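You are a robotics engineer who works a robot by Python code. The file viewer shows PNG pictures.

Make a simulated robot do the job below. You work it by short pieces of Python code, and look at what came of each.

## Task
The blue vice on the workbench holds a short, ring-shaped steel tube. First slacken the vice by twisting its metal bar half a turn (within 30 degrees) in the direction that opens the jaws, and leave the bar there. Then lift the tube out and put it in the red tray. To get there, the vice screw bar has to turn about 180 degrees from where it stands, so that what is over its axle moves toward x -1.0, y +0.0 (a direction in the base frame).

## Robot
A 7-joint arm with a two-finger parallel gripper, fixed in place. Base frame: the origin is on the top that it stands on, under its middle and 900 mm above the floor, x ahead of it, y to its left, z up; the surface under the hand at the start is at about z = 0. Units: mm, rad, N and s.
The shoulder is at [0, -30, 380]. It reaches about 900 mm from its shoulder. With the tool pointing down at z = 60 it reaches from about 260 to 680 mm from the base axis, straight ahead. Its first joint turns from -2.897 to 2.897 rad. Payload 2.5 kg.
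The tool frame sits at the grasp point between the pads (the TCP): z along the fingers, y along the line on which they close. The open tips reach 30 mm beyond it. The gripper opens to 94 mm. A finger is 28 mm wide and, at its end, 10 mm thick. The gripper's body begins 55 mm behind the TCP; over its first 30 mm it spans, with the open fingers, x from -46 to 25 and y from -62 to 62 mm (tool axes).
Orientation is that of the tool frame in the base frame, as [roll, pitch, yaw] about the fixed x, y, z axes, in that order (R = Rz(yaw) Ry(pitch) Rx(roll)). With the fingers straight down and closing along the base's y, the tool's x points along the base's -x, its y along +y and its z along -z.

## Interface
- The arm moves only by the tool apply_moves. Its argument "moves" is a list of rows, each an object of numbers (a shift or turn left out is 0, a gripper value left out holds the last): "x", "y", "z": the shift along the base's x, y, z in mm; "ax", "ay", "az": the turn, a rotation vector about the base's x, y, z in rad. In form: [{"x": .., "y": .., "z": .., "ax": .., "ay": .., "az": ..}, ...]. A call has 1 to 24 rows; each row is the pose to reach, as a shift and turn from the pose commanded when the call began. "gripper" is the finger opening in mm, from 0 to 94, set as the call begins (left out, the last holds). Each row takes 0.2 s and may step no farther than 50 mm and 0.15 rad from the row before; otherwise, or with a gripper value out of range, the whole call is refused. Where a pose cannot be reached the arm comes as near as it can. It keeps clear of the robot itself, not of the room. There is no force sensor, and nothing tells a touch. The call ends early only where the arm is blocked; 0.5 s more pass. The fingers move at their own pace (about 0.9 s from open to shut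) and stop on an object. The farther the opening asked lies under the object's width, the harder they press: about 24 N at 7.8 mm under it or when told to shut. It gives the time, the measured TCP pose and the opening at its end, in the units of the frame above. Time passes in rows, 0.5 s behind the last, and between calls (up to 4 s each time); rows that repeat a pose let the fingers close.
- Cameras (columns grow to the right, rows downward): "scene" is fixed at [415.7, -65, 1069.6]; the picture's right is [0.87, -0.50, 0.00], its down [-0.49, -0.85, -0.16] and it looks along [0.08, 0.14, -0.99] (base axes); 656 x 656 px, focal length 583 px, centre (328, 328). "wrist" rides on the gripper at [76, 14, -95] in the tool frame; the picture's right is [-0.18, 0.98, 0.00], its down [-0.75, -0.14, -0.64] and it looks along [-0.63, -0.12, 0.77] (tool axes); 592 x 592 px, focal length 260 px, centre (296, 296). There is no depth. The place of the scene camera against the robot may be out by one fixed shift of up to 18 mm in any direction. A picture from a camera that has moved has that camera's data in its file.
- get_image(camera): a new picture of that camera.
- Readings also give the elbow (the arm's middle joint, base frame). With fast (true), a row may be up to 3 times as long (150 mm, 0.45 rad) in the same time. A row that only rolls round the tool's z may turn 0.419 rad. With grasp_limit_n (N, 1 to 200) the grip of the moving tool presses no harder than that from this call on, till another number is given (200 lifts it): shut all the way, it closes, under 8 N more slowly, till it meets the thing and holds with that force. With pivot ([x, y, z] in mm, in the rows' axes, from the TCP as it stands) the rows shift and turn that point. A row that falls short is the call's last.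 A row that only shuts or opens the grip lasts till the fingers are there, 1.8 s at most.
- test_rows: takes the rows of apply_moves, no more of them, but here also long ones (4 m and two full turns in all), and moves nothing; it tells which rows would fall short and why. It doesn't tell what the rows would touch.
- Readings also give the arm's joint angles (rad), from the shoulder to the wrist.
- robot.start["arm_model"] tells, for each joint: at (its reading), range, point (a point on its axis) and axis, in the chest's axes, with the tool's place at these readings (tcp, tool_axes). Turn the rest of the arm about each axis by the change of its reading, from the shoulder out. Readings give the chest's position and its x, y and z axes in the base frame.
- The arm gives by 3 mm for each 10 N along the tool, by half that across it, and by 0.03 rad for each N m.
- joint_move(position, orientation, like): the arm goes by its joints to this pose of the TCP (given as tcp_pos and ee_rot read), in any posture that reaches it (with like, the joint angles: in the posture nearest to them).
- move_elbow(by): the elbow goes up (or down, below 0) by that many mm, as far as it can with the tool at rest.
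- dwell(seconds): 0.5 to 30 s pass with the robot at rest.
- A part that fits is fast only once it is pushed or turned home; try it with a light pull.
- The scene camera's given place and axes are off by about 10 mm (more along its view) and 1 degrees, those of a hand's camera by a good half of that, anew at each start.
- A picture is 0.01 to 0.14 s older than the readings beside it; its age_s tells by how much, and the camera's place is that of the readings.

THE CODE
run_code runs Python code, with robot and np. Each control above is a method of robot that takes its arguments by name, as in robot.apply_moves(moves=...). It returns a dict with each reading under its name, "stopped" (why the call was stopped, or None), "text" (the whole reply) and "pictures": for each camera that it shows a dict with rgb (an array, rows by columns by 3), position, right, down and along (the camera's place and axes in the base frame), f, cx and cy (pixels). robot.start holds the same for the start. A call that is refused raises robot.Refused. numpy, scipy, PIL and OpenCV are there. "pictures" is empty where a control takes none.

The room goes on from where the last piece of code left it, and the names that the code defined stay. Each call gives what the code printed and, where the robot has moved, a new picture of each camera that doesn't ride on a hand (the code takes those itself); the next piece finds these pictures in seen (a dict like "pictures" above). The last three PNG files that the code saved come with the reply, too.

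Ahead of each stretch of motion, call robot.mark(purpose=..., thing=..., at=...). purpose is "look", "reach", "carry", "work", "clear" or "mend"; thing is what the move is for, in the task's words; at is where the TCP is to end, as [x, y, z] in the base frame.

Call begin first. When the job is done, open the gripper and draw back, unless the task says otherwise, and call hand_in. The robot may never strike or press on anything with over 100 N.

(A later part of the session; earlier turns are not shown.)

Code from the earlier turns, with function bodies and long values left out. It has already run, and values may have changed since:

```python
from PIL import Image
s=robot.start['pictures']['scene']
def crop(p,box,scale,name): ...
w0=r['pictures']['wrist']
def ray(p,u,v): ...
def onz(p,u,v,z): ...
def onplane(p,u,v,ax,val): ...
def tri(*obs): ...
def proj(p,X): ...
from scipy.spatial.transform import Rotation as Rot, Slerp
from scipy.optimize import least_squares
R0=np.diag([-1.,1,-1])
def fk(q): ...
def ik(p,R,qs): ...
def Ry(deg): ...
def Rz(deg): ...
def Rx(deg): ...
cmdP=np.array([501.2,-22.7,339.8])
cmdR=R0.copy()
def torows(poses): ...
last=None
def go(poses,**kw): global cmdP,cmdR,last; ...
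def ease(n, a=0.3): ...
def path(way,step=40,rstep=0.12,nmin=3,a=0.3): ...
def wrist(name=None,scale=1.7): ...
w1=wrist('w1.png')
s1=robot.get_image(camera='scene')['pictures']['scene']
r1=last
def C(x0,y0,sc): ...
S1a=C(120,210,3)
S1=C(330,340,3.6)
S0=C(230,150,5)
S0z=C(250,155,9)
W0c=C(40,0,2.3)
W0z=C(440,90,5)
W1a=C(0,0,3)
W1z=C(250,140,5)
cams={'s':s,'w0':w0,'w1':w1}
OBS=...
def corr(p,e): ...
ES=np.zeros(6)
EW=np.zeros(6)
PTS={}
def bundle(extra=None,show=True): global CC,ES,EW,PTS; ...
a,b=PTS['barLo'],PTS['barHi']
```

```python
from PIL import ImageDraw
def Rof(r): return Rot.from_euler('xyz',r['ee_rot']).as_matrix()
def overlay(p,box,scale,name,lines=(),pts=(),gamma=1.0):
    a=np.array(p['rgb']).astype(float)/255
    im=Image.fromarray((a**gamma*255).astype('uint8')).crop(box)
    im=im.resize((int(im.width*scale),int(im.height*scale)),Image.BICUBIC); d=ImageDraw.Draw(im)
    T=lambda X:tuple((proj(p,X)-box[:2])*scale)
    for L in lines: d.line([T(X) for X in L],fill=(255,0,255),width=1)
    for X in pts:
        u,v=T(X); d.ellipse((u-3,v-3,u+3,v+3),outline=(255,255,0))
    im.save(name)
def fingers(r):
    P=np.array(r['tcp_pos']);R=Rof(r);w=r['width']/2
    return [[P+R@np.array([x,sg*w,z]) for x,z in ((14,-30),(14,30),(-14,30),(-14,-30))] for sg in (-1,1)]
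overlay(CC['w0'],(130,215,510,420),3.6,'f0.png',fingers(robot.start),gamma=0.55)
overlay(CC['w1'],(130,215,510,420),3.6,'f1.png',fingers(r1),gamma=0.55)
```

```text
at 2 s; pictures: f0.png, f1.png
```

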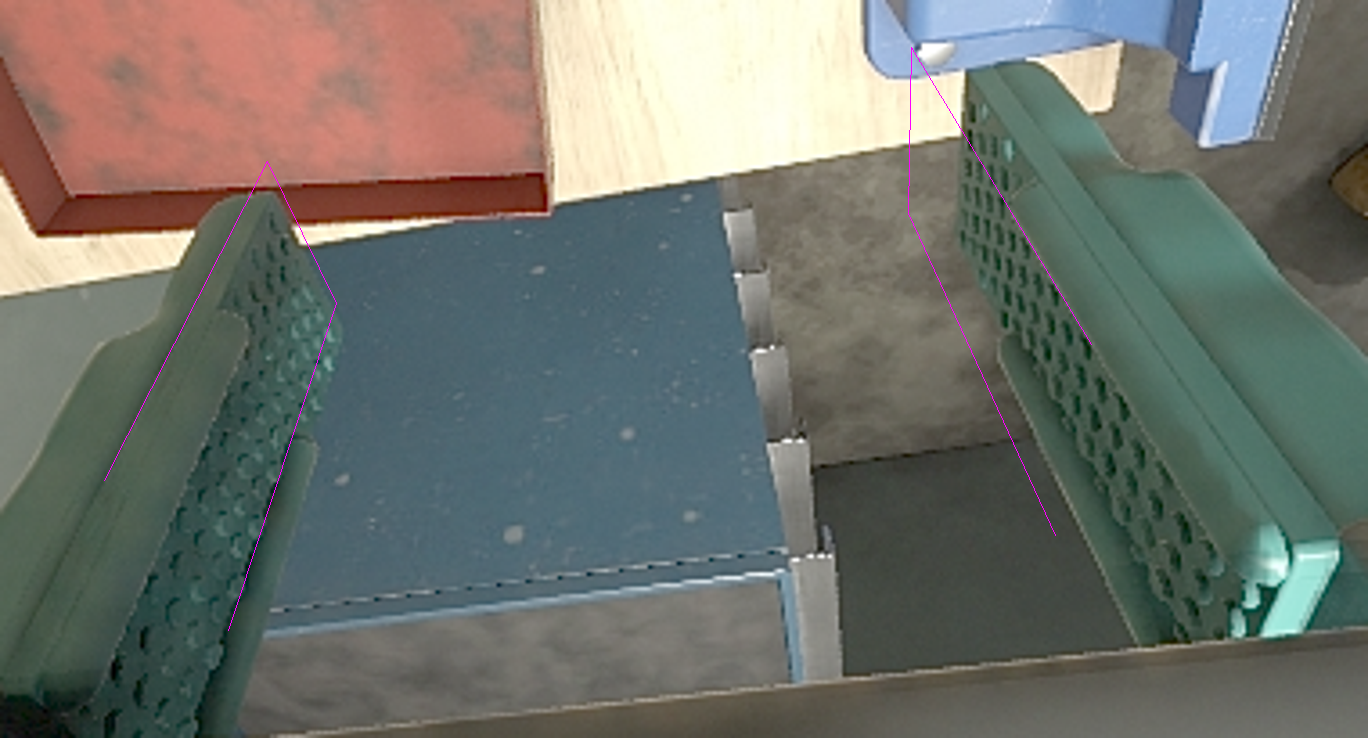

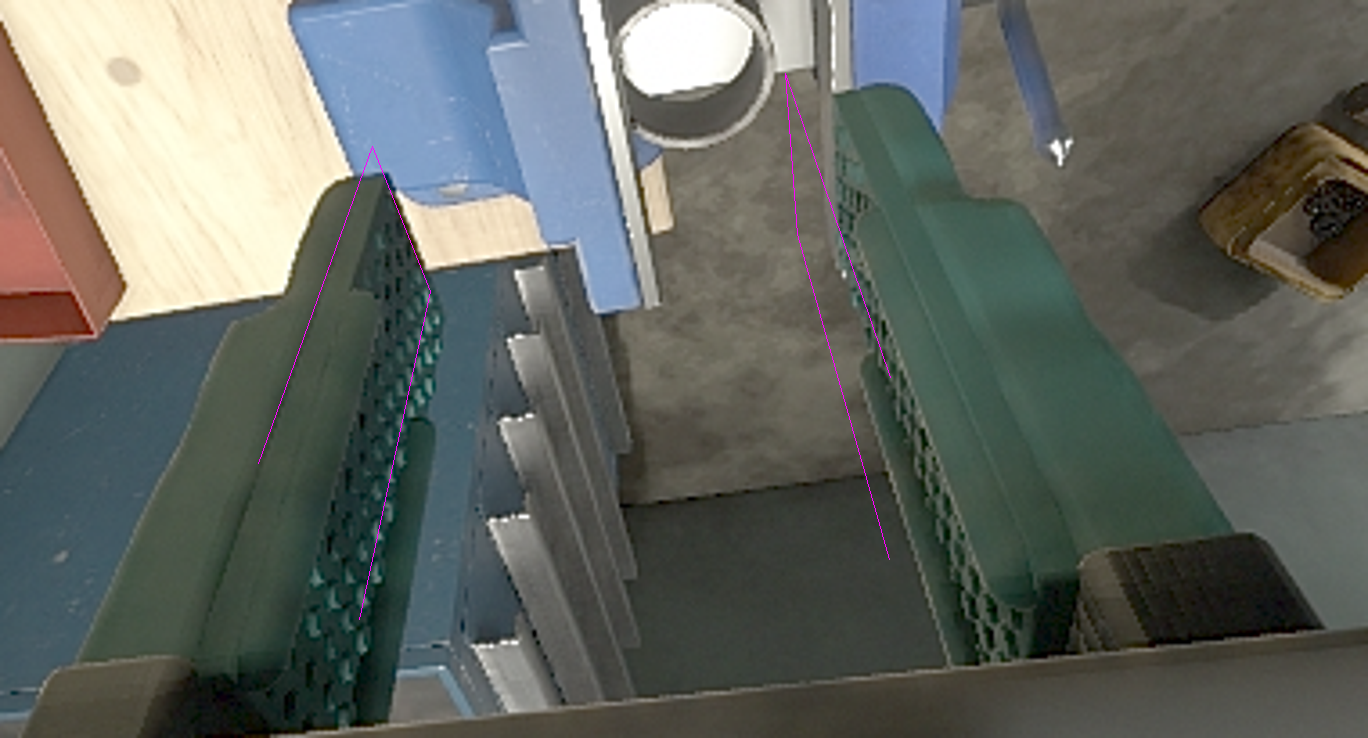

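```python
F=C(130,215,3.6)
RD={'w0':robot.start,'w1':r1}
FO={'tip':{'w0':(F(276,193),F(966,68)),'w1':(F(388,174),F(835,94))},
'ribfar':{'w0':(F(313,440),F(1001,340)),'w1':(F(430,421),F(865,360))},
'ribnear':{'w0':(F(246,320),F(1013,197)),'w1':(F(379,297),F(859,214))},
'step':{'w0':(F(102,345),F(1190,172)),'w1':(F(230,324),F(1022,204))}}
FP={'tip':[14,2,30],'ribfar':[-14,0,5],'ribnear':[14,0,5],'step':[14,18,5]}
def bundle(show=True,extra=None):
    global ES,EW,PTS,CC,FP
    names=list(OBS); cn=[c for c in cams if c[0]=='w']; fn=list(FO)
    X0=np.array([PTS[n] if n in PTS else tri(*[(cams[c],*uv) for c,uv in OBS[n].items()])[0] for n in names])
    o=13+6*len(cn)
    def unpack(x):
        cc={c:corr(cams[c],x[:6] if c[0]=='s' else x[6:12]+x[13+6*cn.index(c):19+6*cn.index(c)]) for c in cams}
        A=x[o:].reshape(-1,3)
        return cc,dict(zip(names,A)),dict(zip(fn,A[len(names):]))
    def fres(x,G):
        out={}
        for n in fn:
            for c,uvs in FO[n].items():
                r=RD[c];cam=corr(cams[c],x[6:12])
                for sg,uv in zip((-1,1),uvs):
                    X=np.array(r['tcp_pos'])+Rof(r)@np.array([G[n][0],sg*(r['width']/2+G[n][1]),G[n][2]])
                    out[n,c,sg]=proj(cam,X)-uv
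        return out
    def f(x):
        cc,P,G=unpack(x); r=[x[:3]/12,x[3:6]/0.012,x[6:9]/4,x[9:12]/0.008,[x[12]/5]]
        for i in range(len(cn)): r+= [x[13+6*i:16+6*i]/0.4,x[16+6*i:19+6*i]/0.001]
        for n in names:
            for c,uv in OBS[n].items(): r.append((proj(cc[c],P[n])-uv)/0.5)
            if n[0]=='k': r.append([(P[n][2]-x[12])/0.3])
        r+=[v/1.0 for v in fres(x,G).values()]
        r.append([(G['tip'][0]-13)/1.5,(G['tip'][2]-29)/2,(G['ribfar'][0]+G['ribnear'][0])/1.5,(G['ribfar'][2]-G['ribnear'][2])/1.5])
        if extra: r.append(extra(P,cc))
        return np.concatenate(r)
    x0=np.r_[ES,EW,0,np.zeros(6*len(cn)),X0.ravel(),np.array([FP[n] for n in fn]).ravel()]
    res=least_squares(f,x0,loss='soft_l1',f_scale=2,x_scale='jac')
    x=res.x;ES=x[:6];EW=x[6:12];CC,PTS,FP=unpack(x)
    cov=np.linalg.inv(res.jac.T@res.jac);sd=np.sqrt(np.diag(cov))[o:].reshape(-1,3)
    print('scene',ES[:3],np.degrees(ES[3:]),'wrist',EW[:3],np.degrees(EW[3:]),'bench z',round(x[12],1))
    print(FP,'finger res',np.array([np.linalg.norm(v) for v in fres(x,FP).values()]).round(1))
    if show:
        for i,n in enumerate(names):
            if n[0]!='k' or show=='all': print(n,PTS[n].round(1),'sd',sd[i].round(1),{c:round(float(np.linalg.norm(proj(CC[c],PTS[n])-uv)),1) for c,uv in OBS[n].items()})
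bundle()
a,b=PTS['barLo'],PTS['barHi']; print('mid',(a+b)/2,'len',np.linalg.norm(a-b),'angle',np.degrees(np.arctan2((b-a)[0],(b-a)[2])))
```

```text
scene [ 8.5  -4.83 -3.19] [0.31 0.53 0.41] wrist [-4.69 -6.09  6.74] [ 0.6  -0.27  0.52] bench z 3.1
{'tip': array([12.8 ,  1.38, 27.79]), 'ribfar': array([-11.08,  -1.05,   1.19]), 'ribnear': array([11.17, -1.38,  1.3 ]), 'step': array([13.73, 14.75, -3.16])} finger res [0.8 0.4 0.4 0.4 1.  0.2 0.6 0.5 1.3 0.8 1.1 2.2 0.2 0.1 0.7 0.5]
bolt1 [503.3 105.4  21.9] sd [1.9 0.8 3.1] {'s': 0.6, 'w0': 0.3, 'w1': 0.1}
g1 [408.7 114.9  40.5] sd [1.8 0.8 2.9] {'s': 0.4, 'w0': 0.5, 'w1': 0.6}
g2 [409.1 -73.7  42.6] sd [1.9 1.1 2.9] {'s': 0.5, 'w0': 0.4, 'w1': 0.1}
tA [490.2 -58.4  41.1] sd [1.9 1.1 2.9] {'s': 0.7, 'w0': 0.4, 'w1': 0.0}
tB [677.6 -85.9  44.4] sd [2.3 1.4 3.1] {'s': 0.2, 'w0': 0.1, 'w1': 0.1}
tC [ 641.4 -340.9   43.5] sd [2.4 2.3 3. ] {'s': 0.3, 'w0': 0.1, 'w1': 0.2}
tD [ 454.6 -315.8   40.7] sd [2.2 2.3 3.5] {'s': 0.3, 'w0': 0.2}
fj1 [499.6 196.7 127.3] sd [1.6 0.7 2.7] {'s': 0.1, 'w0': 0.0, 'w1': 0.0}
fj2 [641.5 196.  128. ] sd [1.8 0.9 2.9] {'s': 0.3, 'w0': 0.2, 'w1': 0.2}
mj1 [499.6 260.8 126.4] sd [1.9 1.1 4.6] {'s': 0.0, 'w1': 0.0}
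mj2 [640.2 259.9 128.5] sd [1.9 1.1 3. ] {'s': 1.1, 'w0': 0.5, 'w1': 0.6}
barLo [533.1 333.9 -16.5] sd [2.1 1.6 3.7] {'w0': 0.3, 'w1': 0.3}
barHi [609.8 334.2 115.2] sd [2.3 1.5 3.7] {'s': 0.5, 'w1': 0.3}
mid [571.43 334.08  49.35] len 152.4368498396483 angle 30.19444706675589
at 2 s; pictures: none, as the robot has not moved
```

```python
Rg=Ry(-20)@R0
G=np.array([608.6,334,113.3]); pre=G-100*Rg[:,2]
robot.mark(purpose='reach',thing='vice screw bar',at=G.tolist())
go(path([([545,300,258],Ry(-13)@R0),(pre,Rg)]),gripper=28)
w2=wrist('w2.png'); r2=last; s2=robot.get_image(camera='scene')['pictures']['scene']
c2=corr(w2,EW)
overlay(c2,(100,0,420,300),3.4,'w2z.png',pts=[PTS[n] for n in PTS],gamma=0.7)
```

```text
{'t': 4.2, 'tcp_pos': [574.8, 335.2, 208.4], 'ee_rot': [3.14, 0.35, 3.14], 'width': 27.9, 'joint angles': [-0.691, 1.011, -0.126, 1.136, -0.155, 0.721, 0.744], 'elbow': [256.5, 172.2, 540.8], 'stopped': None}
at 4 s; pictures: scene, w2.png, w2z.png
```

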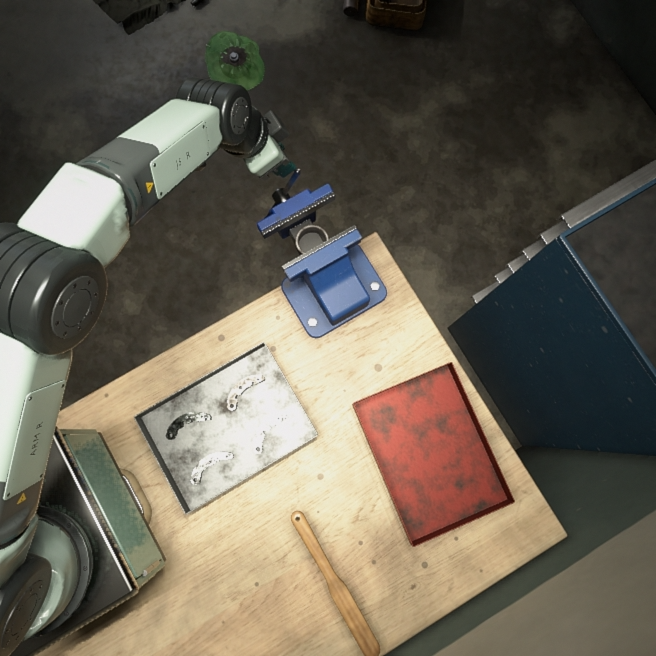

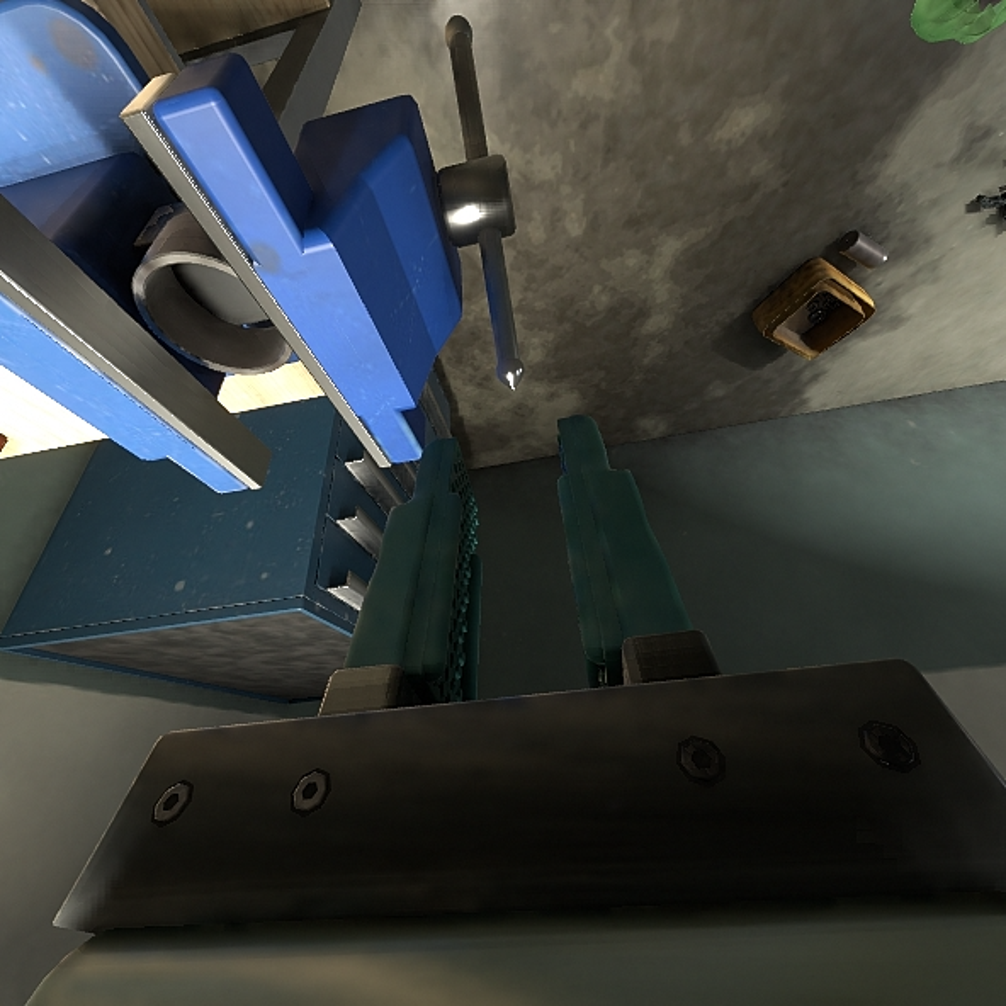

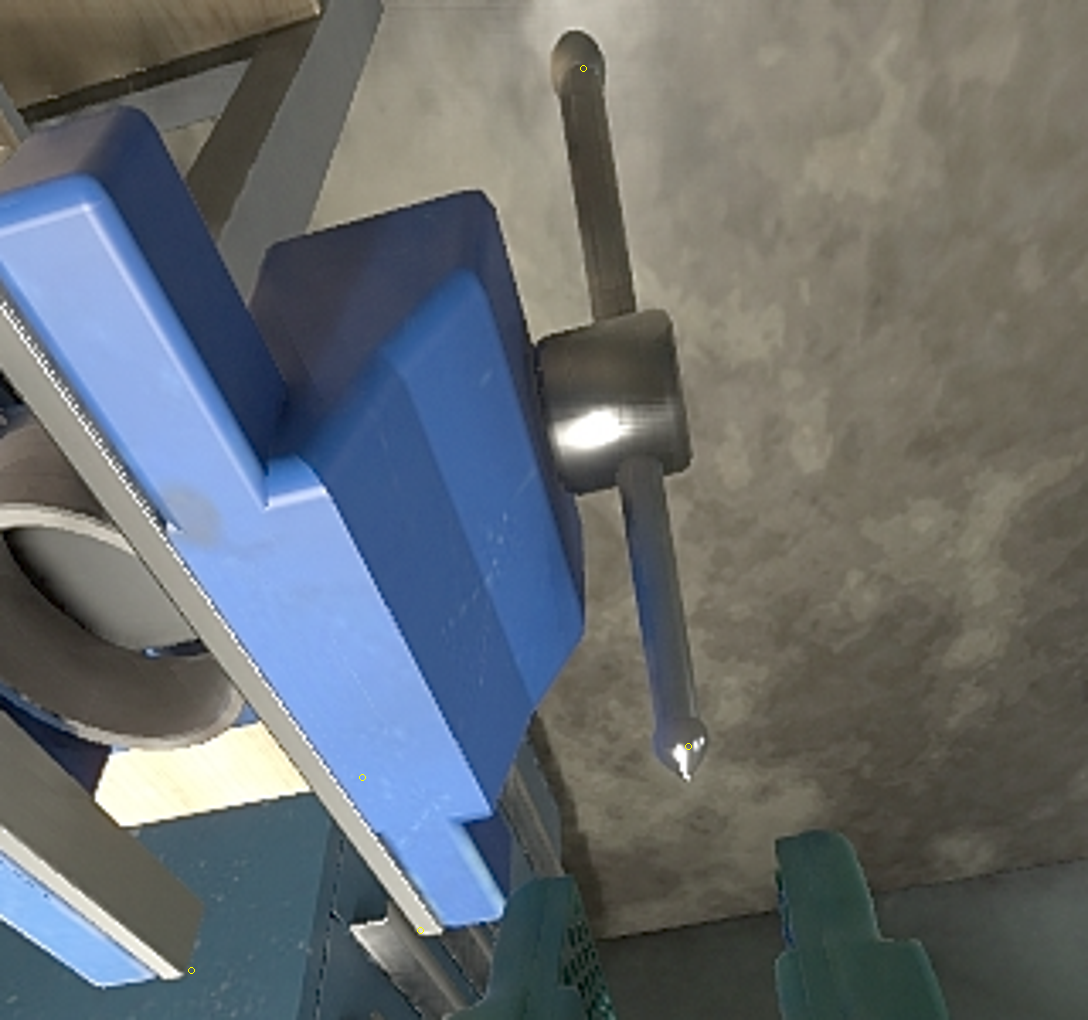

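```python
W2z=C(100,0,3.4);W2=C(0,0,1.7)
cams['w2']=w2;RD['w2']=r2
OBS['barHi']['w2']=W2z(681,742);OBS['barLo']['w2']=W2z(578,68)
OBS['tipHi']={'w1':W1z(872,606),'w2':W2z(686,781)}
OBS['mj2']['w2']=W2z(417,936);OBS['fj2']['w2']=W2z(184,977);OBS['mj1']['w2']=W2(121,115)
FO['tip']['w2']=(W2z(571,877),W2z(776,838))
FO['step']['w2']=(W2(391,509),W2z(918,940))
bundle()
a,b=PTS['barLo'],PTS['barHi']; print('mid',(a+b)/2,'len',np.linalg.norm(a-b),'angle',np.degrees(np.arctan2((b-a)[0],(b-a)[2])))
H=(a+b)/2
def circ(c,r,ax):
    t=np.linspace(0,2*np.pi,49);u=np.roll(np.eye(3),-ax-1,0)
    return [np.array(c)+r*(np.cos(a)*u[0]+np.sin(a)*u[1]) for a in t]
for nm,uv in {'body top':W2z(325,490),'b2':W2z(400,365),'b3':W2z(478,272),'b4':W2z(492,195)}.items(): print(nm,[onplane(CC['w2'],*uv,0,x).round(1) for x in (535,538)])
L=[circ(H+[0,d,0],15,1) for d in (-15,12)]+[[a,b]]+[circ([571,226,z],29,2) for z in (88,)]
overlay(CC['w2'],(50,0,370,300),3.4,'w2z.png',lines=L,pts=[PTS[n] for n in PTS],gamma=0.7)
overlay(CC['w1'],(270,140,450,290),6,'w1z.png',lines=L,pts=[PTS[n] for n in PTS],gamma=0.7)
```

```text
scene [ 7.83 -5.69 -0.42] [0.23 0.49 0.49] wrist [-4.4  -6.96  6.61] [ 0.67 -0.35  0.58] bench z 4.0
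{'tip': array([13.79,  1.36, 28.12]), 'ribfar': array([-11.31,  -0.58,   2.78]), 'ribnear': array([11.15, -0.85,  2.96]), 'step': array([15.06, 14.48, -3.08])} finger res [0.6 0.6 0.9 0.3 3.9 4.4 0.9 0.3 1.  0.5 1.1 1.  1.7 2.1 1.  0.7 1.  1.4
 4.6 4.9]
bolt1 [501.8 105.5  22.6] sd [1.8 0.7 2.5] {'s': 0.6, 'w0': 0.3, 'w1': 0.2}
g1 [407.6 115.2  41.3] sd [1.7 0.7 2.4] {'s': 0.4, 'w0': 0.5, 'w1': 0.6}
g2 [407.7 -72.9  43.4] sd [1.8 1.  2.5] {'s': 0.5, 'w0': 0.4, 'w1': 0.1}
tA [488.6 -57.7  41.8] sd [1.8 1.  2.4] {'s': 0.7, 'w0': 0.5, 'w1': 0.0}
tB [675.2 -85.4  45. ] sd [2.1 1.2 2.3] {'s': 0.2, 'w0': 0.1, 'w1': 0.2}
tC [ 638.8 -339.4   44.3] sd [2.2 1.9 2.3] {'s': 0.4, 'w0': 0.1, 'w1': 0.2}
tD [ 452.7 -314.3   41.5] sd [2.1 2.  3. ] {'s': 0.3, 'w0': 0.2}
fj1 [498.4 196.6 127.6] sd [1.5 0.6 2.1] {'s': 0.1, 'w0': 0.1, 'w1': 0.1}
fj2 [639.6 195.4 129. ] sd [1.5 0.6 1.8] {'s': 0.3, 'w0': 0.2, 'w1': 0.5, 'w2': 0.3}
mj1 [498.2 260.3 127.5] sd [1.4 0.5 1.9] {'s': 0.1, 'w1': 0.1, 'w2': 0.0}
mj2 [638.9 259.5 129.1] sd [1.5 0.6 1.8] {'s': 1.4, 'w0': 0.4, 'w1': 0.7, 'w2': 0.5}
barLo [531.7 333.4 -15.8] sd [1.8 0.7 2.4] {'w0': 0.4, 'w1': 0.3, 'w2': 0.1}
barHi [608.  333.4 114.3] sd [1.7 0.6 2. ] {'s': 0.8, 'w1': 0.7, 'w2': 0.6}
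tipHi [612.1 333.  121.5] sd [1.9 0.6 2.1] {'w1': 0.2, 'w2': 0.1}
mid [569.89 333.41  49.22] len 150.7954348629158 angle 30.386303044886066
body top [array([535. , 292.3, 128.5]), array([538. , 289.7, 122.1])]
b2 [array([535. , 300.7,  95.3]), array([538. , 298.6,  87.3])]
b3 [array([535. , 312.8,  67.2]), array([538. , 311.2,  57.9])]
b4 [array([535. , 314.2,  32.5]), array([538. , 312.7,  21.6])]
at 4 s; pictures: w2z.png, w1z.png
```

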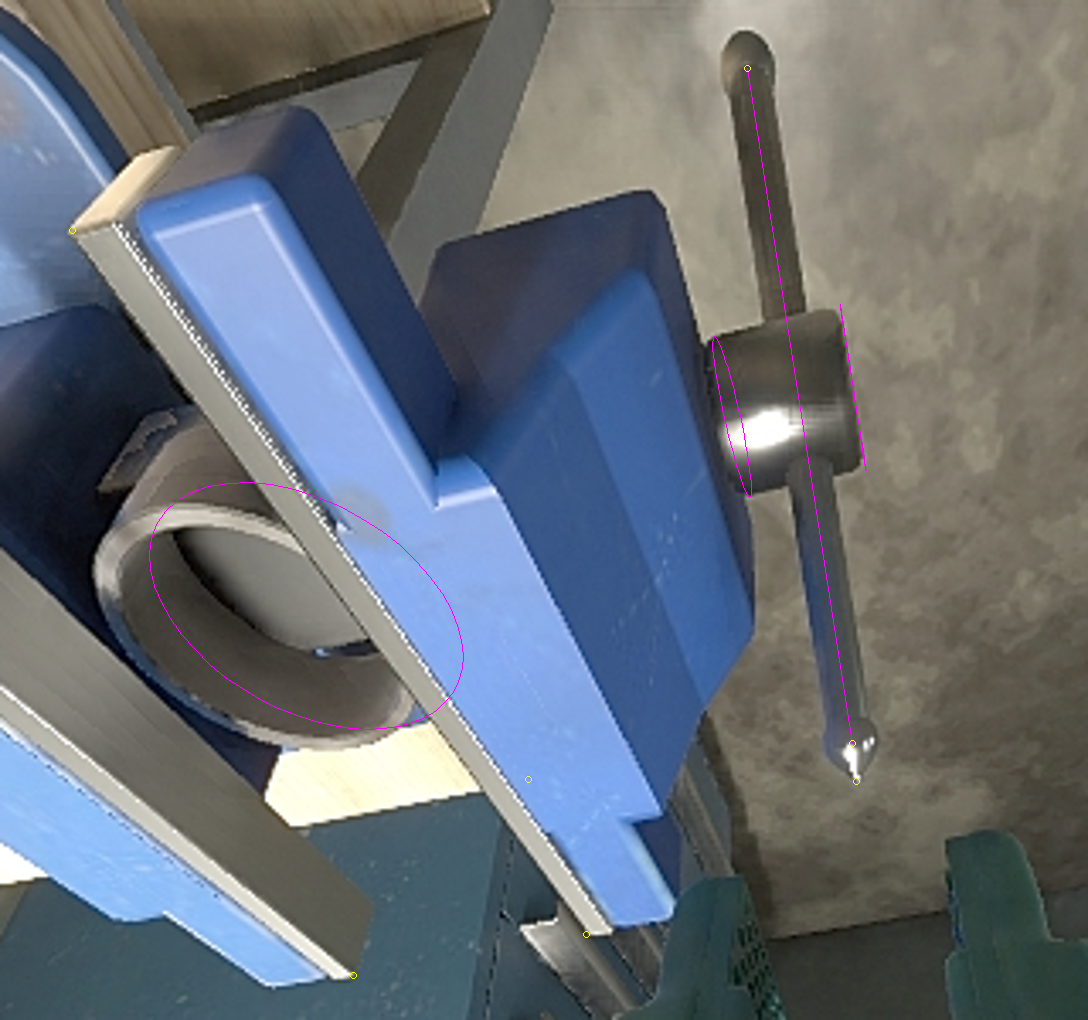

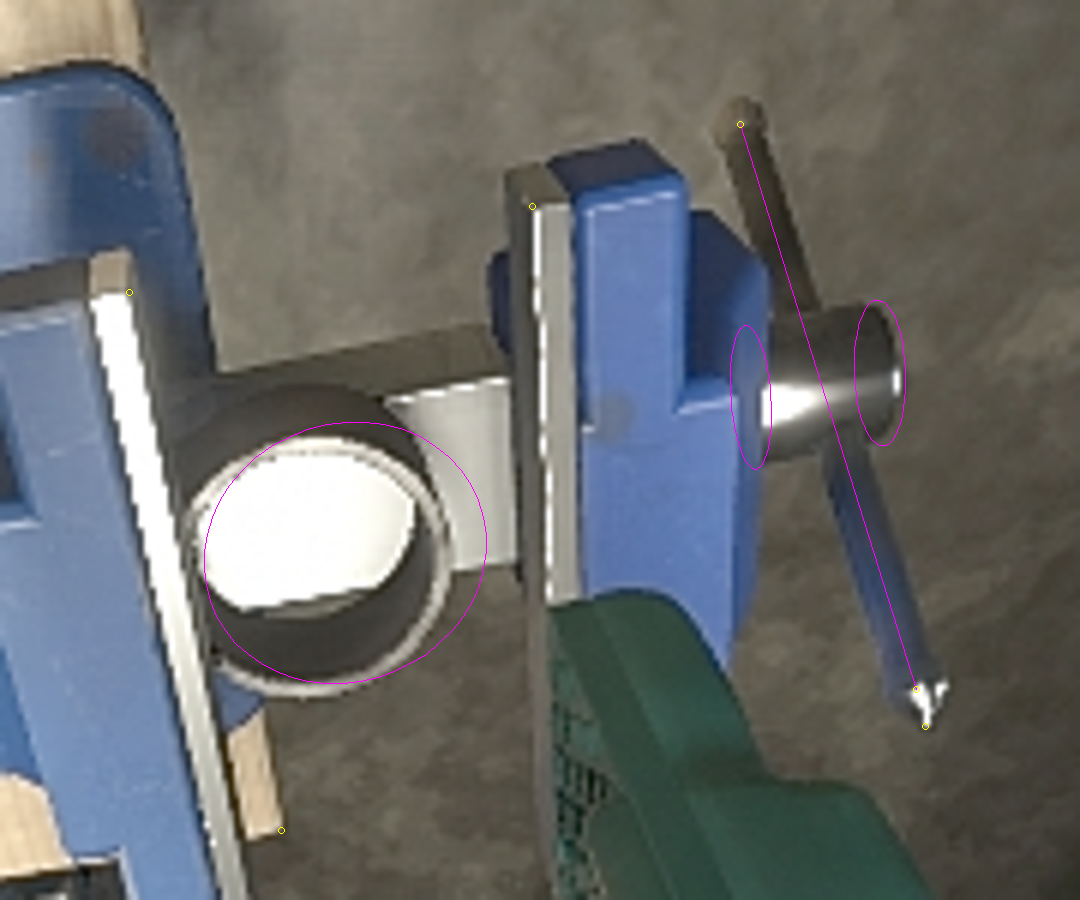

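```python
rr=robot.get_image(camera='wrist'); w2b=rr['pictures']['wrist']
print(rr['text']); print(w2['position'],w2b['position'],w2['along'],w2b['along'],w2['age_s'])
print(np.abs(np.array(w2b['rgb']).astype(float)-np.array(w2['rgb'])).mean())
def basis(p):
    B=np.array([p['right'],p['down'],p['along']],float).T;U,_,Vt=np.linalg.svd(B);return U@Vt
Rs=Rof(robot.start); MB=Rs.T@basis(w0); MP=Rs.T@(np.array(w0['position'])-np.array(robot.start['tcp_pos']))
print(MP,MB)
def toolof(p,width):
    R=basis(p)@MB.T; return {'tcp_pos':np.array(p['position'])-R@MP,'ee_rot':Rot.from_matrix(R).as_euler('xyz'),'width':width}
for c,p,wd in (('w1',w1,60.3),('w2',w2,27.9),('w2b',w2b,27.9)): print(c,toolof(p,wd))
import cv2
g=lambda p:cv2.cvtColor(np.array(p['rgb']).astype('uint8'),cv2.COLOR_RGB2GRAY).astype(np.float32)
print(cv2.phaseCorrelate(g(w2)[0:240,60:320],g(w2b)[0:240,60:320]))
```

```text
taken
[470.9 349.5 271.3] [470.9 349.5 271.3] [ 0.86 -0.12 -0.5 ] [ 0.86 -0.12 -0.5 ] 0.026
0.9964846603360117
[ 75.59  15.59 -95.21] [[-0.18 -0.75 -0.63]
 [ 0.98 -0.14 -0.12]
 [-0.   -0.64  0.77]]
w1 {'tcp_pos': array([500.06, 204.38, 300.02]), 'ee_rot': array([-3.14, -0.  ,  3.14]), 'width': 60.3}
w2 {'tcp_pos': array([574.58, 333.42, 207.95]), 'ee_rot': array([-3.14,  0.35,  3.14]), 'width': 27.9}
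w2b {'tcp_pos': array([574.58, 333.42, 207.95]), 'ee_rot': array([-3.14,  0.35,  3.14]), 'width': 27.9}
((0.003896159761183071, -0.008415706139345502), 1.0019651137752297)
at 4 s; pictures: none, as the robot has not moved
```

```python
MP=np.array([75.8,14.4,-95.1])
RD={'w0':toolof(w0,93.9),'w1':toolof(w1,60.3),'w2':toolof(w2,27.9)}
bundle()
a,b=PTS['barLo'],PTS['barHi']; H=(a+b)/2; print('mid',H,'len',np.linalg.norm(a-b),'angle',np.degrees(np.arctan2((b-a)[0],(b-a)[2])))
A2=C(50,0,3.4);A1=C(270,140,6)
rim={'w2':[A2(*p) for p in [(93,575),(120,527),(185,503),(250,512),(110,625),(175,693),(260,738),(330,750),(400,734)]],
'w1':[A1(*p) for p in [(320,435),(410,463),(455,555),(425,640),(350,690),(290,697),(225,673),(183,550),(230,462)]],
's':[S0z(*p) for p in [(410,780),(440,690),(555,627),(660,668),(705,755),(440,865)]],
'w0':[W0z(*p) for p in [(370,352),(425,368),(451,420),(430,490),(370,560),(300,594)]]}
def ringres(x,rim,cc):
    return [np.hypot(*(onz(cc[c],*uv,x[2])[:2]-x[:2]))-x[3] for c in rim for uv in rim[c]]
res=least_squares(ringres,[572,220,88,28],args=(rim,CC));RING=res.x;print(RING,np.round(res.fun,1))
print('slide top',[onz(CC['w1'],*A1(395,400),z).round(1) for z in (55,60,65)],[onz(CC['w1'],*A1(460,572),z).round(1) for z in (55,60,65)])
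print('ring bottom near',[onz(CC['w1'],*A1(300,383),z).round(1) for z in (55,60,65)])
```

```text
scene [ 7.53 -6.14 -0.01] [0.29 0.51 0.45] wrist [-3.3  -6.7   6.88] [ 0.63 -0.3   0.57] bench z 4.0
{'tip': array([13.18,  1.35, 28.14]), 'ribfar': array([-11.08,  -0.92,   1.96]), 'ribnear': array([11.25, -1.24,  2.1 ]), 'step': array([14.23, 14.69, -2.76])} finger res [0.2 0.8 0.5 0.3 0.5 0.6 0.5 0.3 0.2 0.2 0.7 0.6 0.8 1.6 0.6 0.3 0.3 1.4
 0.5 0.9]
bolt1 [502.7 106.7  22.7] sd [1.7 0.7 2.5] {'s': 0.6, 'w0': 0.3, 'w1': 0.2}
g1 [408.5 116.4  41.3] sd [1.6 0.7 2.3] {'s': 0.4, 'w0': 0.5, 'w1': 0.6}
g2 [408.7 -71.7  43.3] sd [1.7 1.  2.4] {'s': 0.5, 'w0': 0.4, 'w1': 0.1}
tA [489.5 -56.4  41.8] sd [1.7 1.  2.3] {'s': 0.7, 'w0': 0.4, 'w1': 0.0}
tB [676.2 -84.   45.1] sd [2.  1.2 2.3] {'s': 0.2, 'w0': 0.1, 'w1': 0.2}
tC [ 639.9 -337.9   44.3] sd [2.2 1.9 2.3] {'s': 0.4, 'w0': 0.1, 'w1': 0.2}
tD [ 453.8 -312.9   41.5] sd [2. 2. 3.] {'s': 0.3, 'w0': 0.2}
fj1 [499.1 197.7 127.8] sd [1.4 0.6 2. ] {'s': 0.1, 'w0': 0.1, 'w1': 0.1}
fj2 [640.3 196.7 129.3] sd [1.4 0.6 1.7] {'s': 0.3, 'w0': 0.2, 'w1': 0.5, 'w2': 0.4}
mj1 [498.9 261.5 127.7] sd [1.3 0.5 1.9] {'s': 0.1, 'w1': 0.1, 'w2': 0.0}
mj2 [639.5 260.7 129.4] sd [1.4 0.6 1.7] {'s': 1.4, 'w0': 0.4, 'w1': 0.7, 'w2': 0.5}
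barLo [532.4 334.5 -15.4] sd [1.7 0.7 2.3] {'w0': 0.4, 'w1': 0.3, 'w2': 0.1}
barHi [608.6 334.6 114.6] sd [1.6 0.6 2. ] {'s': 0.8, 'w1': 0.7, 'w2': 0.6}
tipHi [612.7 334.2 121.8] sd [1.8 0.6 2.1] {'w1': 0.2, 'w2': 0.1}
mid [570.53 334.56  49.56] len 150.66797696331477 angle 30.367709191075193
[569.55 220.29  95.78  28.71] [ 0.6 -0.3  0.2  0.3  0.3 -0.2  0.2  0.2  1.  -0.1  0.1 -0.2 -0.1 -0.1
  0.1 -0.2 -2.   0.4 -0.1 -0.8  0.  -0.3 -0.1  0.9  0.6 -0.3 -0.4 -0.4
  0.6  0.1]
slide top [array([553.5, 243.4,  55. ]), array([551.6, 243. ,  60. ]), array([549.6, 242.6,  65. ])] [array([596.4, 254. ,  55. ]), array([593.8, 253.5,  60. ]), array([591.2, 252.9,  65. ])]
ring bottom near [array([545.9, 224. ,  55. ]), array([544.1, 223.9,  60. ]), array([542.2, 223.8,  65. ])]
at 4 s; pictures: none, as the robot has not moved
```

```python
H=np.array([570.5,334.3,49.5]); TH0=30.4; RAD=73
def crank(th,dy=0):
    u=(TH0-th)/180
    return (H+RAD*np.array([np.sin(np.radians(th)),0,np.cos(np.radians(th))])+[0,dy,0],Ry(-20-57*u)@R0)
print(robot.test_rows(moves=torows([crank(t) for t in np.linspace(TH0,TH0-180,19)]))['text'])
G,Rg=crank(TH0)
robot.mark(purpose='reach',thing='vice screw bar',at=G.tolist())
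go(path([(G,Rg)],step=30,a=0.35))
w3=wrist('w3.png'); print(toolof(w3,28))
overlay(corr(w3,EW),(130,60,450,380),3.2,'w3z.png',lines=fingers(toolof(w3,28))+[[a,b]],gamma=0.6)
```

```text
every row is in reach
{'t': 5.7, 'tcp_pos': [606.8, 335.5, 115.1], 'ee_rot': [3.141, 0.35, 3.139], 'width': 27.6, 'joint angles': [-0.646, 1.258, -0.115, 0.911, -0.145, 0.695, 0.728], 'elbow': [288.5, 183.2, 457.2], 'stopped': None}
{'tcp_pos': array([607.07, 335.26, 114.81]), 'ee_rot': array([-3.14,  0.35,  3.14]), 'width': 28}
at 6 s; pictures: scene, w3.png, w3z.png
```

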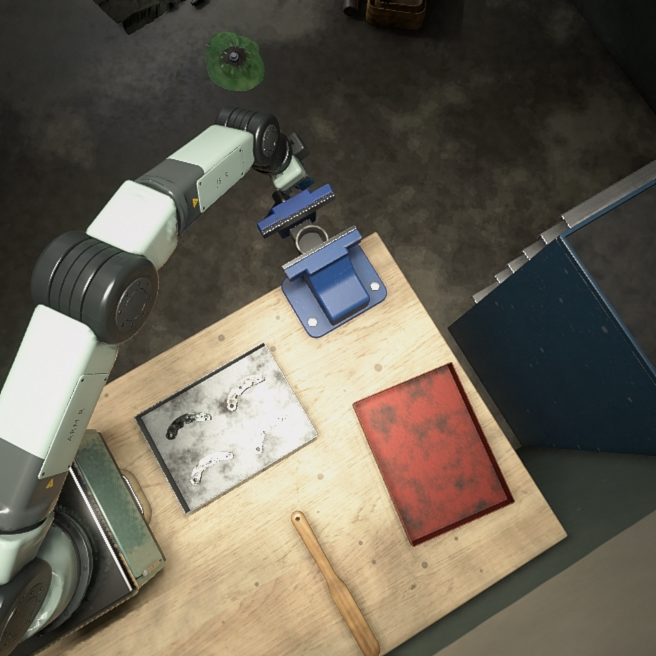

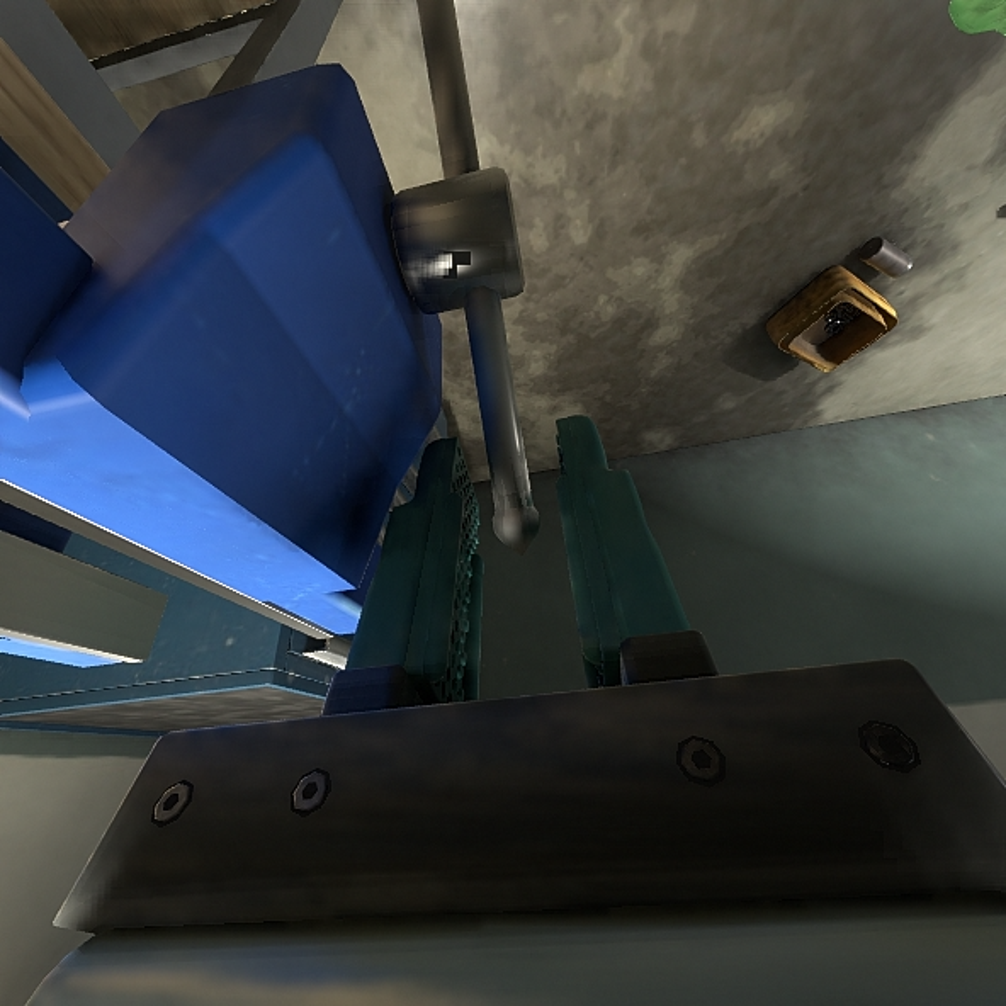

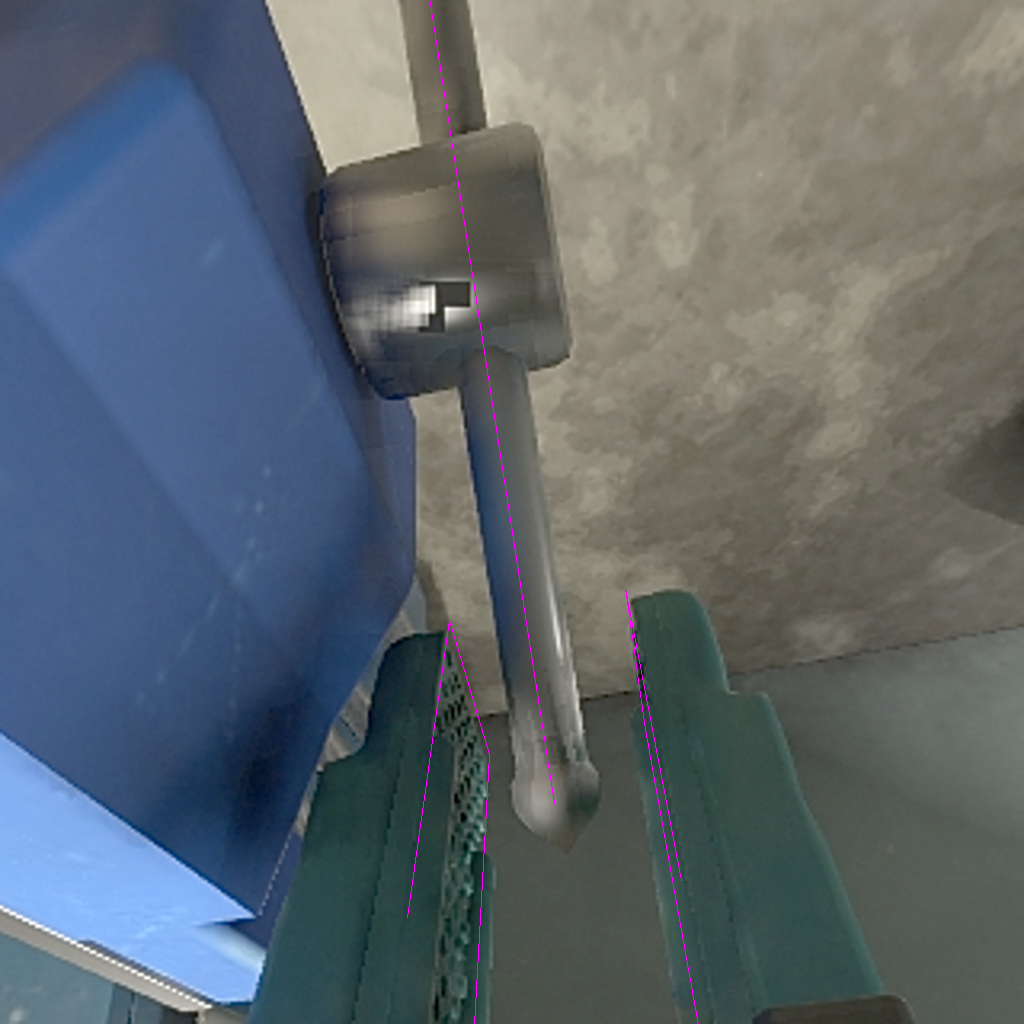

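```python
robot.mark(purpose='work',thing='vice screw bar',at=crank(TH0-180)[0].tolist())
go([(cmdP,cmdR)],gripper=0)
go([crank(TH0-d,dy=d/180*2) for d in (3,9,18,28,39,49,56,60)])
w4=wrist('w4.png'); T4=toolof(w4,last['width']); print(T4)
def barline(th,dy=0,Hh=None):
    Hh=H if Hh is None else Hh
    e=75.3*np.array([np.sin(np.radians(th)),0,np.cos(np.radians(th))]); return [Hh+[0,dy,0]-e,Hh+[0,dy,0]+e]
overlay(corr(w4,EW),(60,60,450,420),2.7,'w4z.png',lines=[barline(TH0-60,0.7)],pts=barline(TH0-60,0.7)+[H]+[PTS[n] for n in('mj1','mj2','fj1','fj2')],gamma=0.6)
```

```text
{'t': 6.5, 'tcp_pos': [607.2, 335.4, 112.1], 'ee_rot': [3.136, 0.349, 3.14], 'width': 12.1, 'joint angles': [-0.642, 1.262, -0.113, 0.909, -0.143, 0.689, 0.726], 'elbow': [292.5, 180.5, 454.7], 'stopped': None}
{'t': 8.5, 'tcp_pos': [534.7, 335.7, 114.2], 'ee_rot': [3.139, 0.684, 3.141], 'width': 12.1, 'joint angles': [-1.1, 1.164, -0.578, 1.501, -0.175, 0.113, 1.134], 'elbow': [174.8, 270.6, 497.8], 'stopped': None}
{'tcp_pos': array([535.91, 336.22, 114.37]), 'ee_rot': array([ 3.14,  0.69, -3.14]), 'width': 12.1}
at 9 s; pictures: scene, w4.png, w4z.png
```

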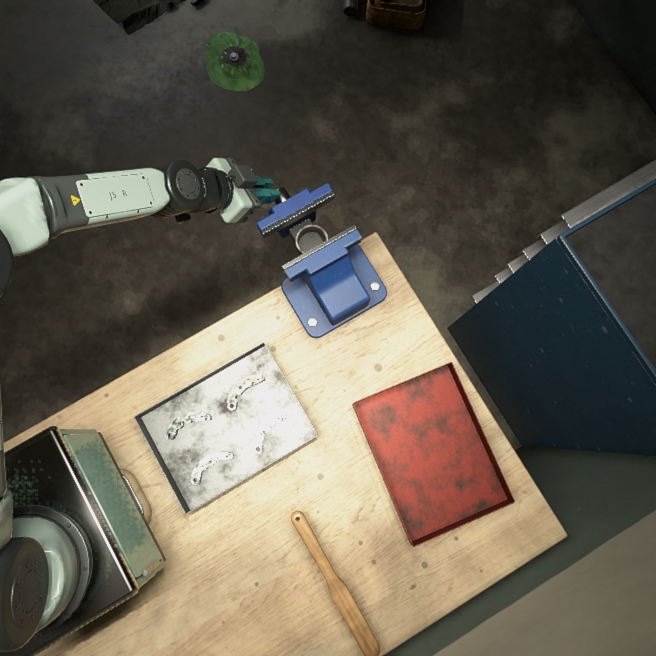

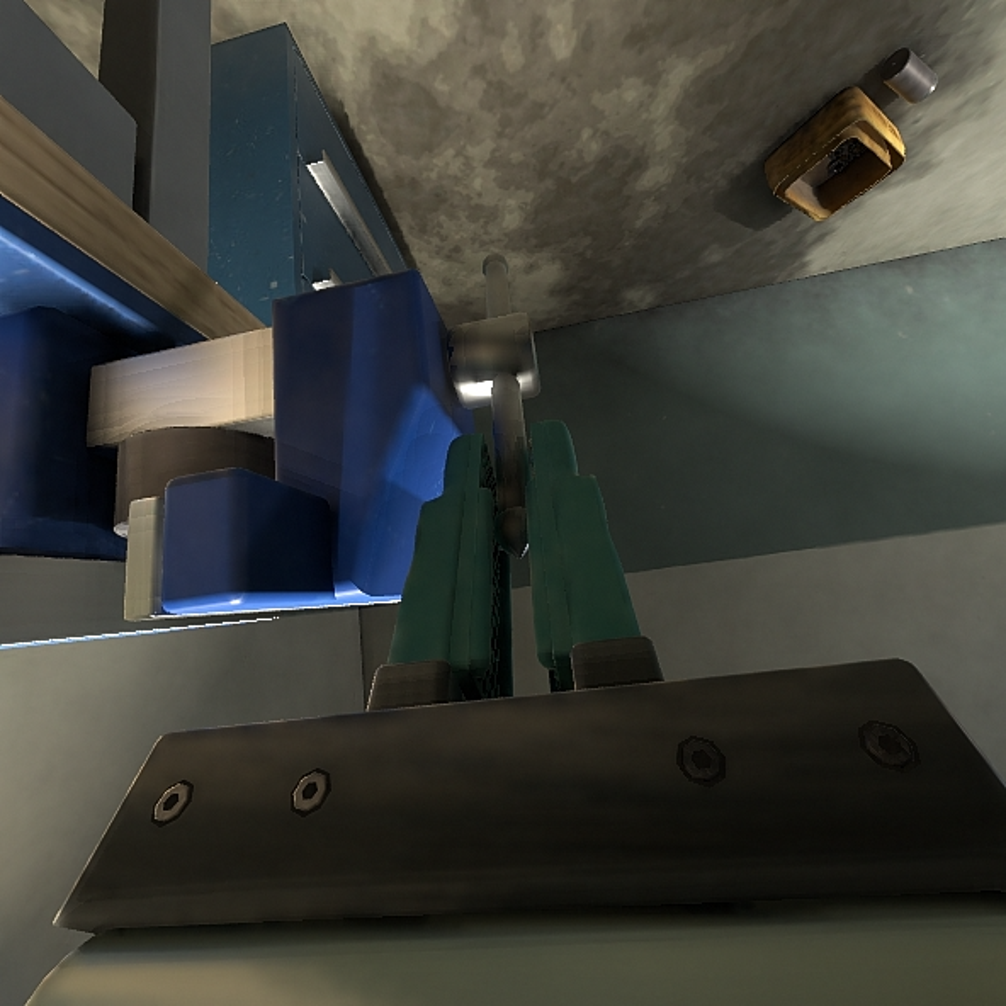

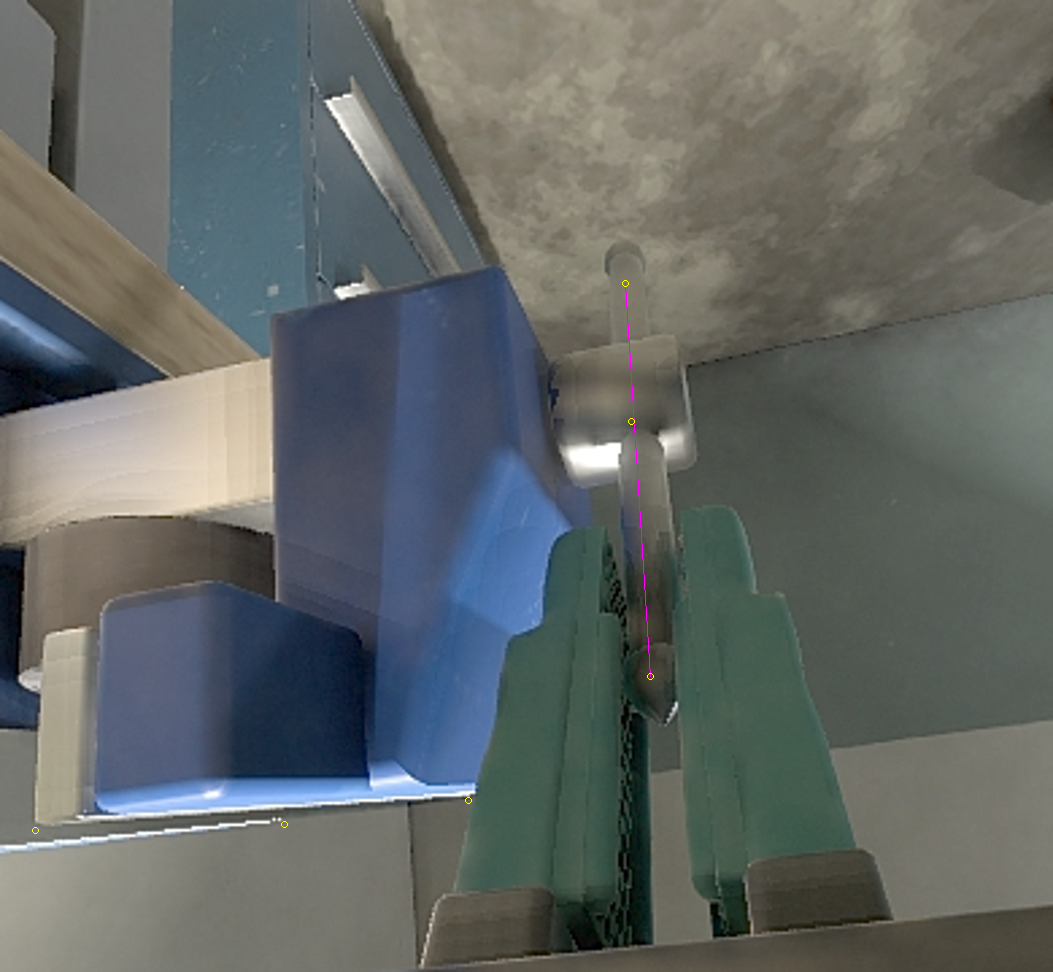

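```python
W3z=C(130,60,3.2);W4z=C(60,60,2.7)
cams['w3']=w3;cams['w4']=w4
OBS['hub']={'w1':A1(822,385),'w2':A2(800,399),'w3':W3z(474,262),'w4':W4z(632,409)}
OBS['barHi']['w3']=W3z(556,795)
OBS['mj1']['w4']=W4z(35,823); OBS['fj2']['w4']=W4z(280,820)
bundle(extra=lambda P,cc:((P['barLo']+P['barHi'])/2-P['hub'])/0.5)
lo=onplane(CC['w4'],*W4z(625,262),1,335); o,d=ray(CC['w4'],*W4z(625,262))
def fitth(cam,uv,Hh,sign,th0):
    r=least_squares(lambda x:proj(cam,barline(x[0],x[1],Hh)[sign])-uv,[th0,0.]); return r.x
print('far end',fitth(CC['w4'],W4z(625,262),PTS['hub'],0,-30),'near',fitth(CC['w4'],W4z(652,680),PTS['hub'],1,-30))
def jac(q):
    p,R,_=fk(q);J=np.zeros((6,7))
    for i in range(7):
        dq=np.zeros(7);dq[i]=1e-5;p2,R2,_=fk(q+dq);J[:3,i]=(p2-p)/1e-5;J[3:,i]=300*Rot.from_matrix(R2@R.T).as_rotvec()/1e-5
    return J
def sim(poses,q):
    q=np.array(q,float)
    for P,R in poses:
        for it in range(30):
            p,Rc,pts=fk(q);e=np.r_[P-p,300*Rot.from_matrix(R@Rc.T).as_rotvec()];J=jac(q)
            q=q+0.25*np.linalg.pinv(J)@e
        print(np.round(P),q,'elbow',pts[3].round(),'smin',np.linalg.svd(J)[1][-1].round())
sim([crank(TH0-d) for d in range(70,181,10)],last['joint angles'])
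```

```text
scene [ 9.86 -6.97 -0.33] [0.23 0.4  0.5 ] wrist [-3.12 -6.45  8.02] [ 0.75 -0.35  0.58] bench z 2.5
{'tip': array([12.77,  1.2 , 28.47]), 'ribfar': array([-11.17,  -1.19,   2.2 ]), 'ribnear': array([10.91, -1.46,  2.42]), 'step': array([13.56, 14.61, -2.05])} finger res [0.2 0.7 0.5 0.3 0.6 0.5 0.4 0.2 0.2 0.  0.6 0.6 0.8 1.6 0.6 0.1 0.4 1.4
 0.7 0.8]
bolt1 [502.9 106.5  21.3] sd [1.3 0.7 2.2] {'s': 0.6, 'w0': 0.3, 'w1': 0.2}
g1 [408.6 116.3  40.1] sd [1.3 0.6 2. ] {'s': 0.4, 'w0': 0.4, 'w1': 0.6}
g2 [408.7 -72.1  42.2] sd [1.4 0.9 2.1] {'s': 0.5, 'w0': 0.4, 'w1': 0.1}
tA [489.6 -56.8  40.5] sd [1.4 0.9 2. ] {'s': 0.7, 'w0': 0.5, 'w1': 0.0}
tB [676.6 -84.6  43.3] sd [1.6 1.1 2. ] {'s': 0.2, 'w0': 0.1, 'w1': 0.1}
tC [ 640.1 -338.9   42.6] sd [1.8 1.8 2. ] {'s': 0.4, 'w0': 0.1, 'w1': 0.2}
tD [ 453.7 -313.8   40.1] sd [1.7 1.9 2.7] {'s': 0.3, 'w0': 0.2}
fj1 [499.7 197.7 126.4] sd [1.1 0.5 1.6] {'s': 0.1, 'w0': 0.1, 'w1': 0.1}
fj2 [640.8 196.3 127.7] sd [1.  0.5 1.2] {'s': 0.4, 'w0': 0.2, 'w1': 0.5, 'w2': 0.7, 'w4': 0.8}
mj1 [499.4 261.7 126.9] sd [1.  0.4 1.3] {'s': 0.3, 'w1': 0.3, 'w2': 0.2, 'w4': 0.3}
mj2 [640.3 260.6 127.9] sd [1.1 0.5 1.3] {'s': 1.4, 'w0': 0.4, 'w1': 0.8, 'w2': 0.6}
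barLo [533.  334.9 -18. ] sd [1.2 0.5 1.6] {'w0': 0.5, 'w1': 0.2, 'w2': 0.2}
barHi [609.3 334.8 113.1] sd [1.1 0.4 1.2] {'s': 0.8, 'w1': 0.6, 'w2': 0.5, 'w3': 0.1}
tipHi [613.4 334.3 120.5] sd [1.5 0.5 1.6] {'w1': 0.0, 'w2': 0.0}
hub [570.7 334.9  47.1] sd [1.1 0.3 1.2] {'w1': 0.6, 'w2': 0.1, 'w3': 0.2, 'w4': 0.2}
far end [-26.69   1.15] near [-25.56  -0.21]
[524. 334. 106.] [-1.19  1.21 -0.67  1.56 -0.14  0.04  1.19] elbow [152. 289. 481.] smin 114.0
[515. 334.  97.] [-1.27  1.28 -0.75  1.59 -0.09 -0.02  1.25] elbow [129. 305. 460.] smin 120.0
[508. 334.  86.] [-1.35  1.35 -0.82  1.61 -0.03 -0.06  1.29] elbow [106. 318. 434.] smin 126.0
[502. 334.  75.] [-1.42  1.44 -0.89  1.62  0.03 -0.09  1.34] elbow [ 85. 327. 404.] smin 129.0
[499. 334.  63.] [-1.47  1.53 -0.94  1.62  0.1  -0.11  1.39] elbow [ 66. 332. 371.] smin 125.0
[498. 334.  50.] [-1.52  1.63 -1.    1.6   0.17 -0.11  1.43] elbow [ 50. 332. 337.] smin 119.0
[499. 334.  37.] [-1.56  1.74 -1.05  1.57  0.23 -0.09  1.48] elbow [ 37. 327. 301.] smin 113.0
[502. 334.  25.] [-1.59  1.85 -1.12  1.53  0.3  -0.06  1.53] elbow [ 28. 318. 264.] smin 107.0
[507. 334.  13.] [-1.61  1.96 -1.19  1.47  0.36 -0.01  1.58] elbow [ 23. 304. 229.] smin 100.0
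[514. 334.   3.] [-1.61  2.07 -1.27  1.41  0.42  0.04  1.64] elbow [ 23. 287. 195.] smin 94.0
[523. 334.  -6.] [-1.6   2.18 -1.37  1.33  0.47  0.11  1.71] elbow [ 28. 267. 165.] smin 87.0
[534. 334. -13.] [-1.57  2.28 -1.49  1.25  0.5   0.19  1.79] elbow [ 38. 246. 140.] smin 81.0
at 9 s; pictures: none, as the robot has not moved
```

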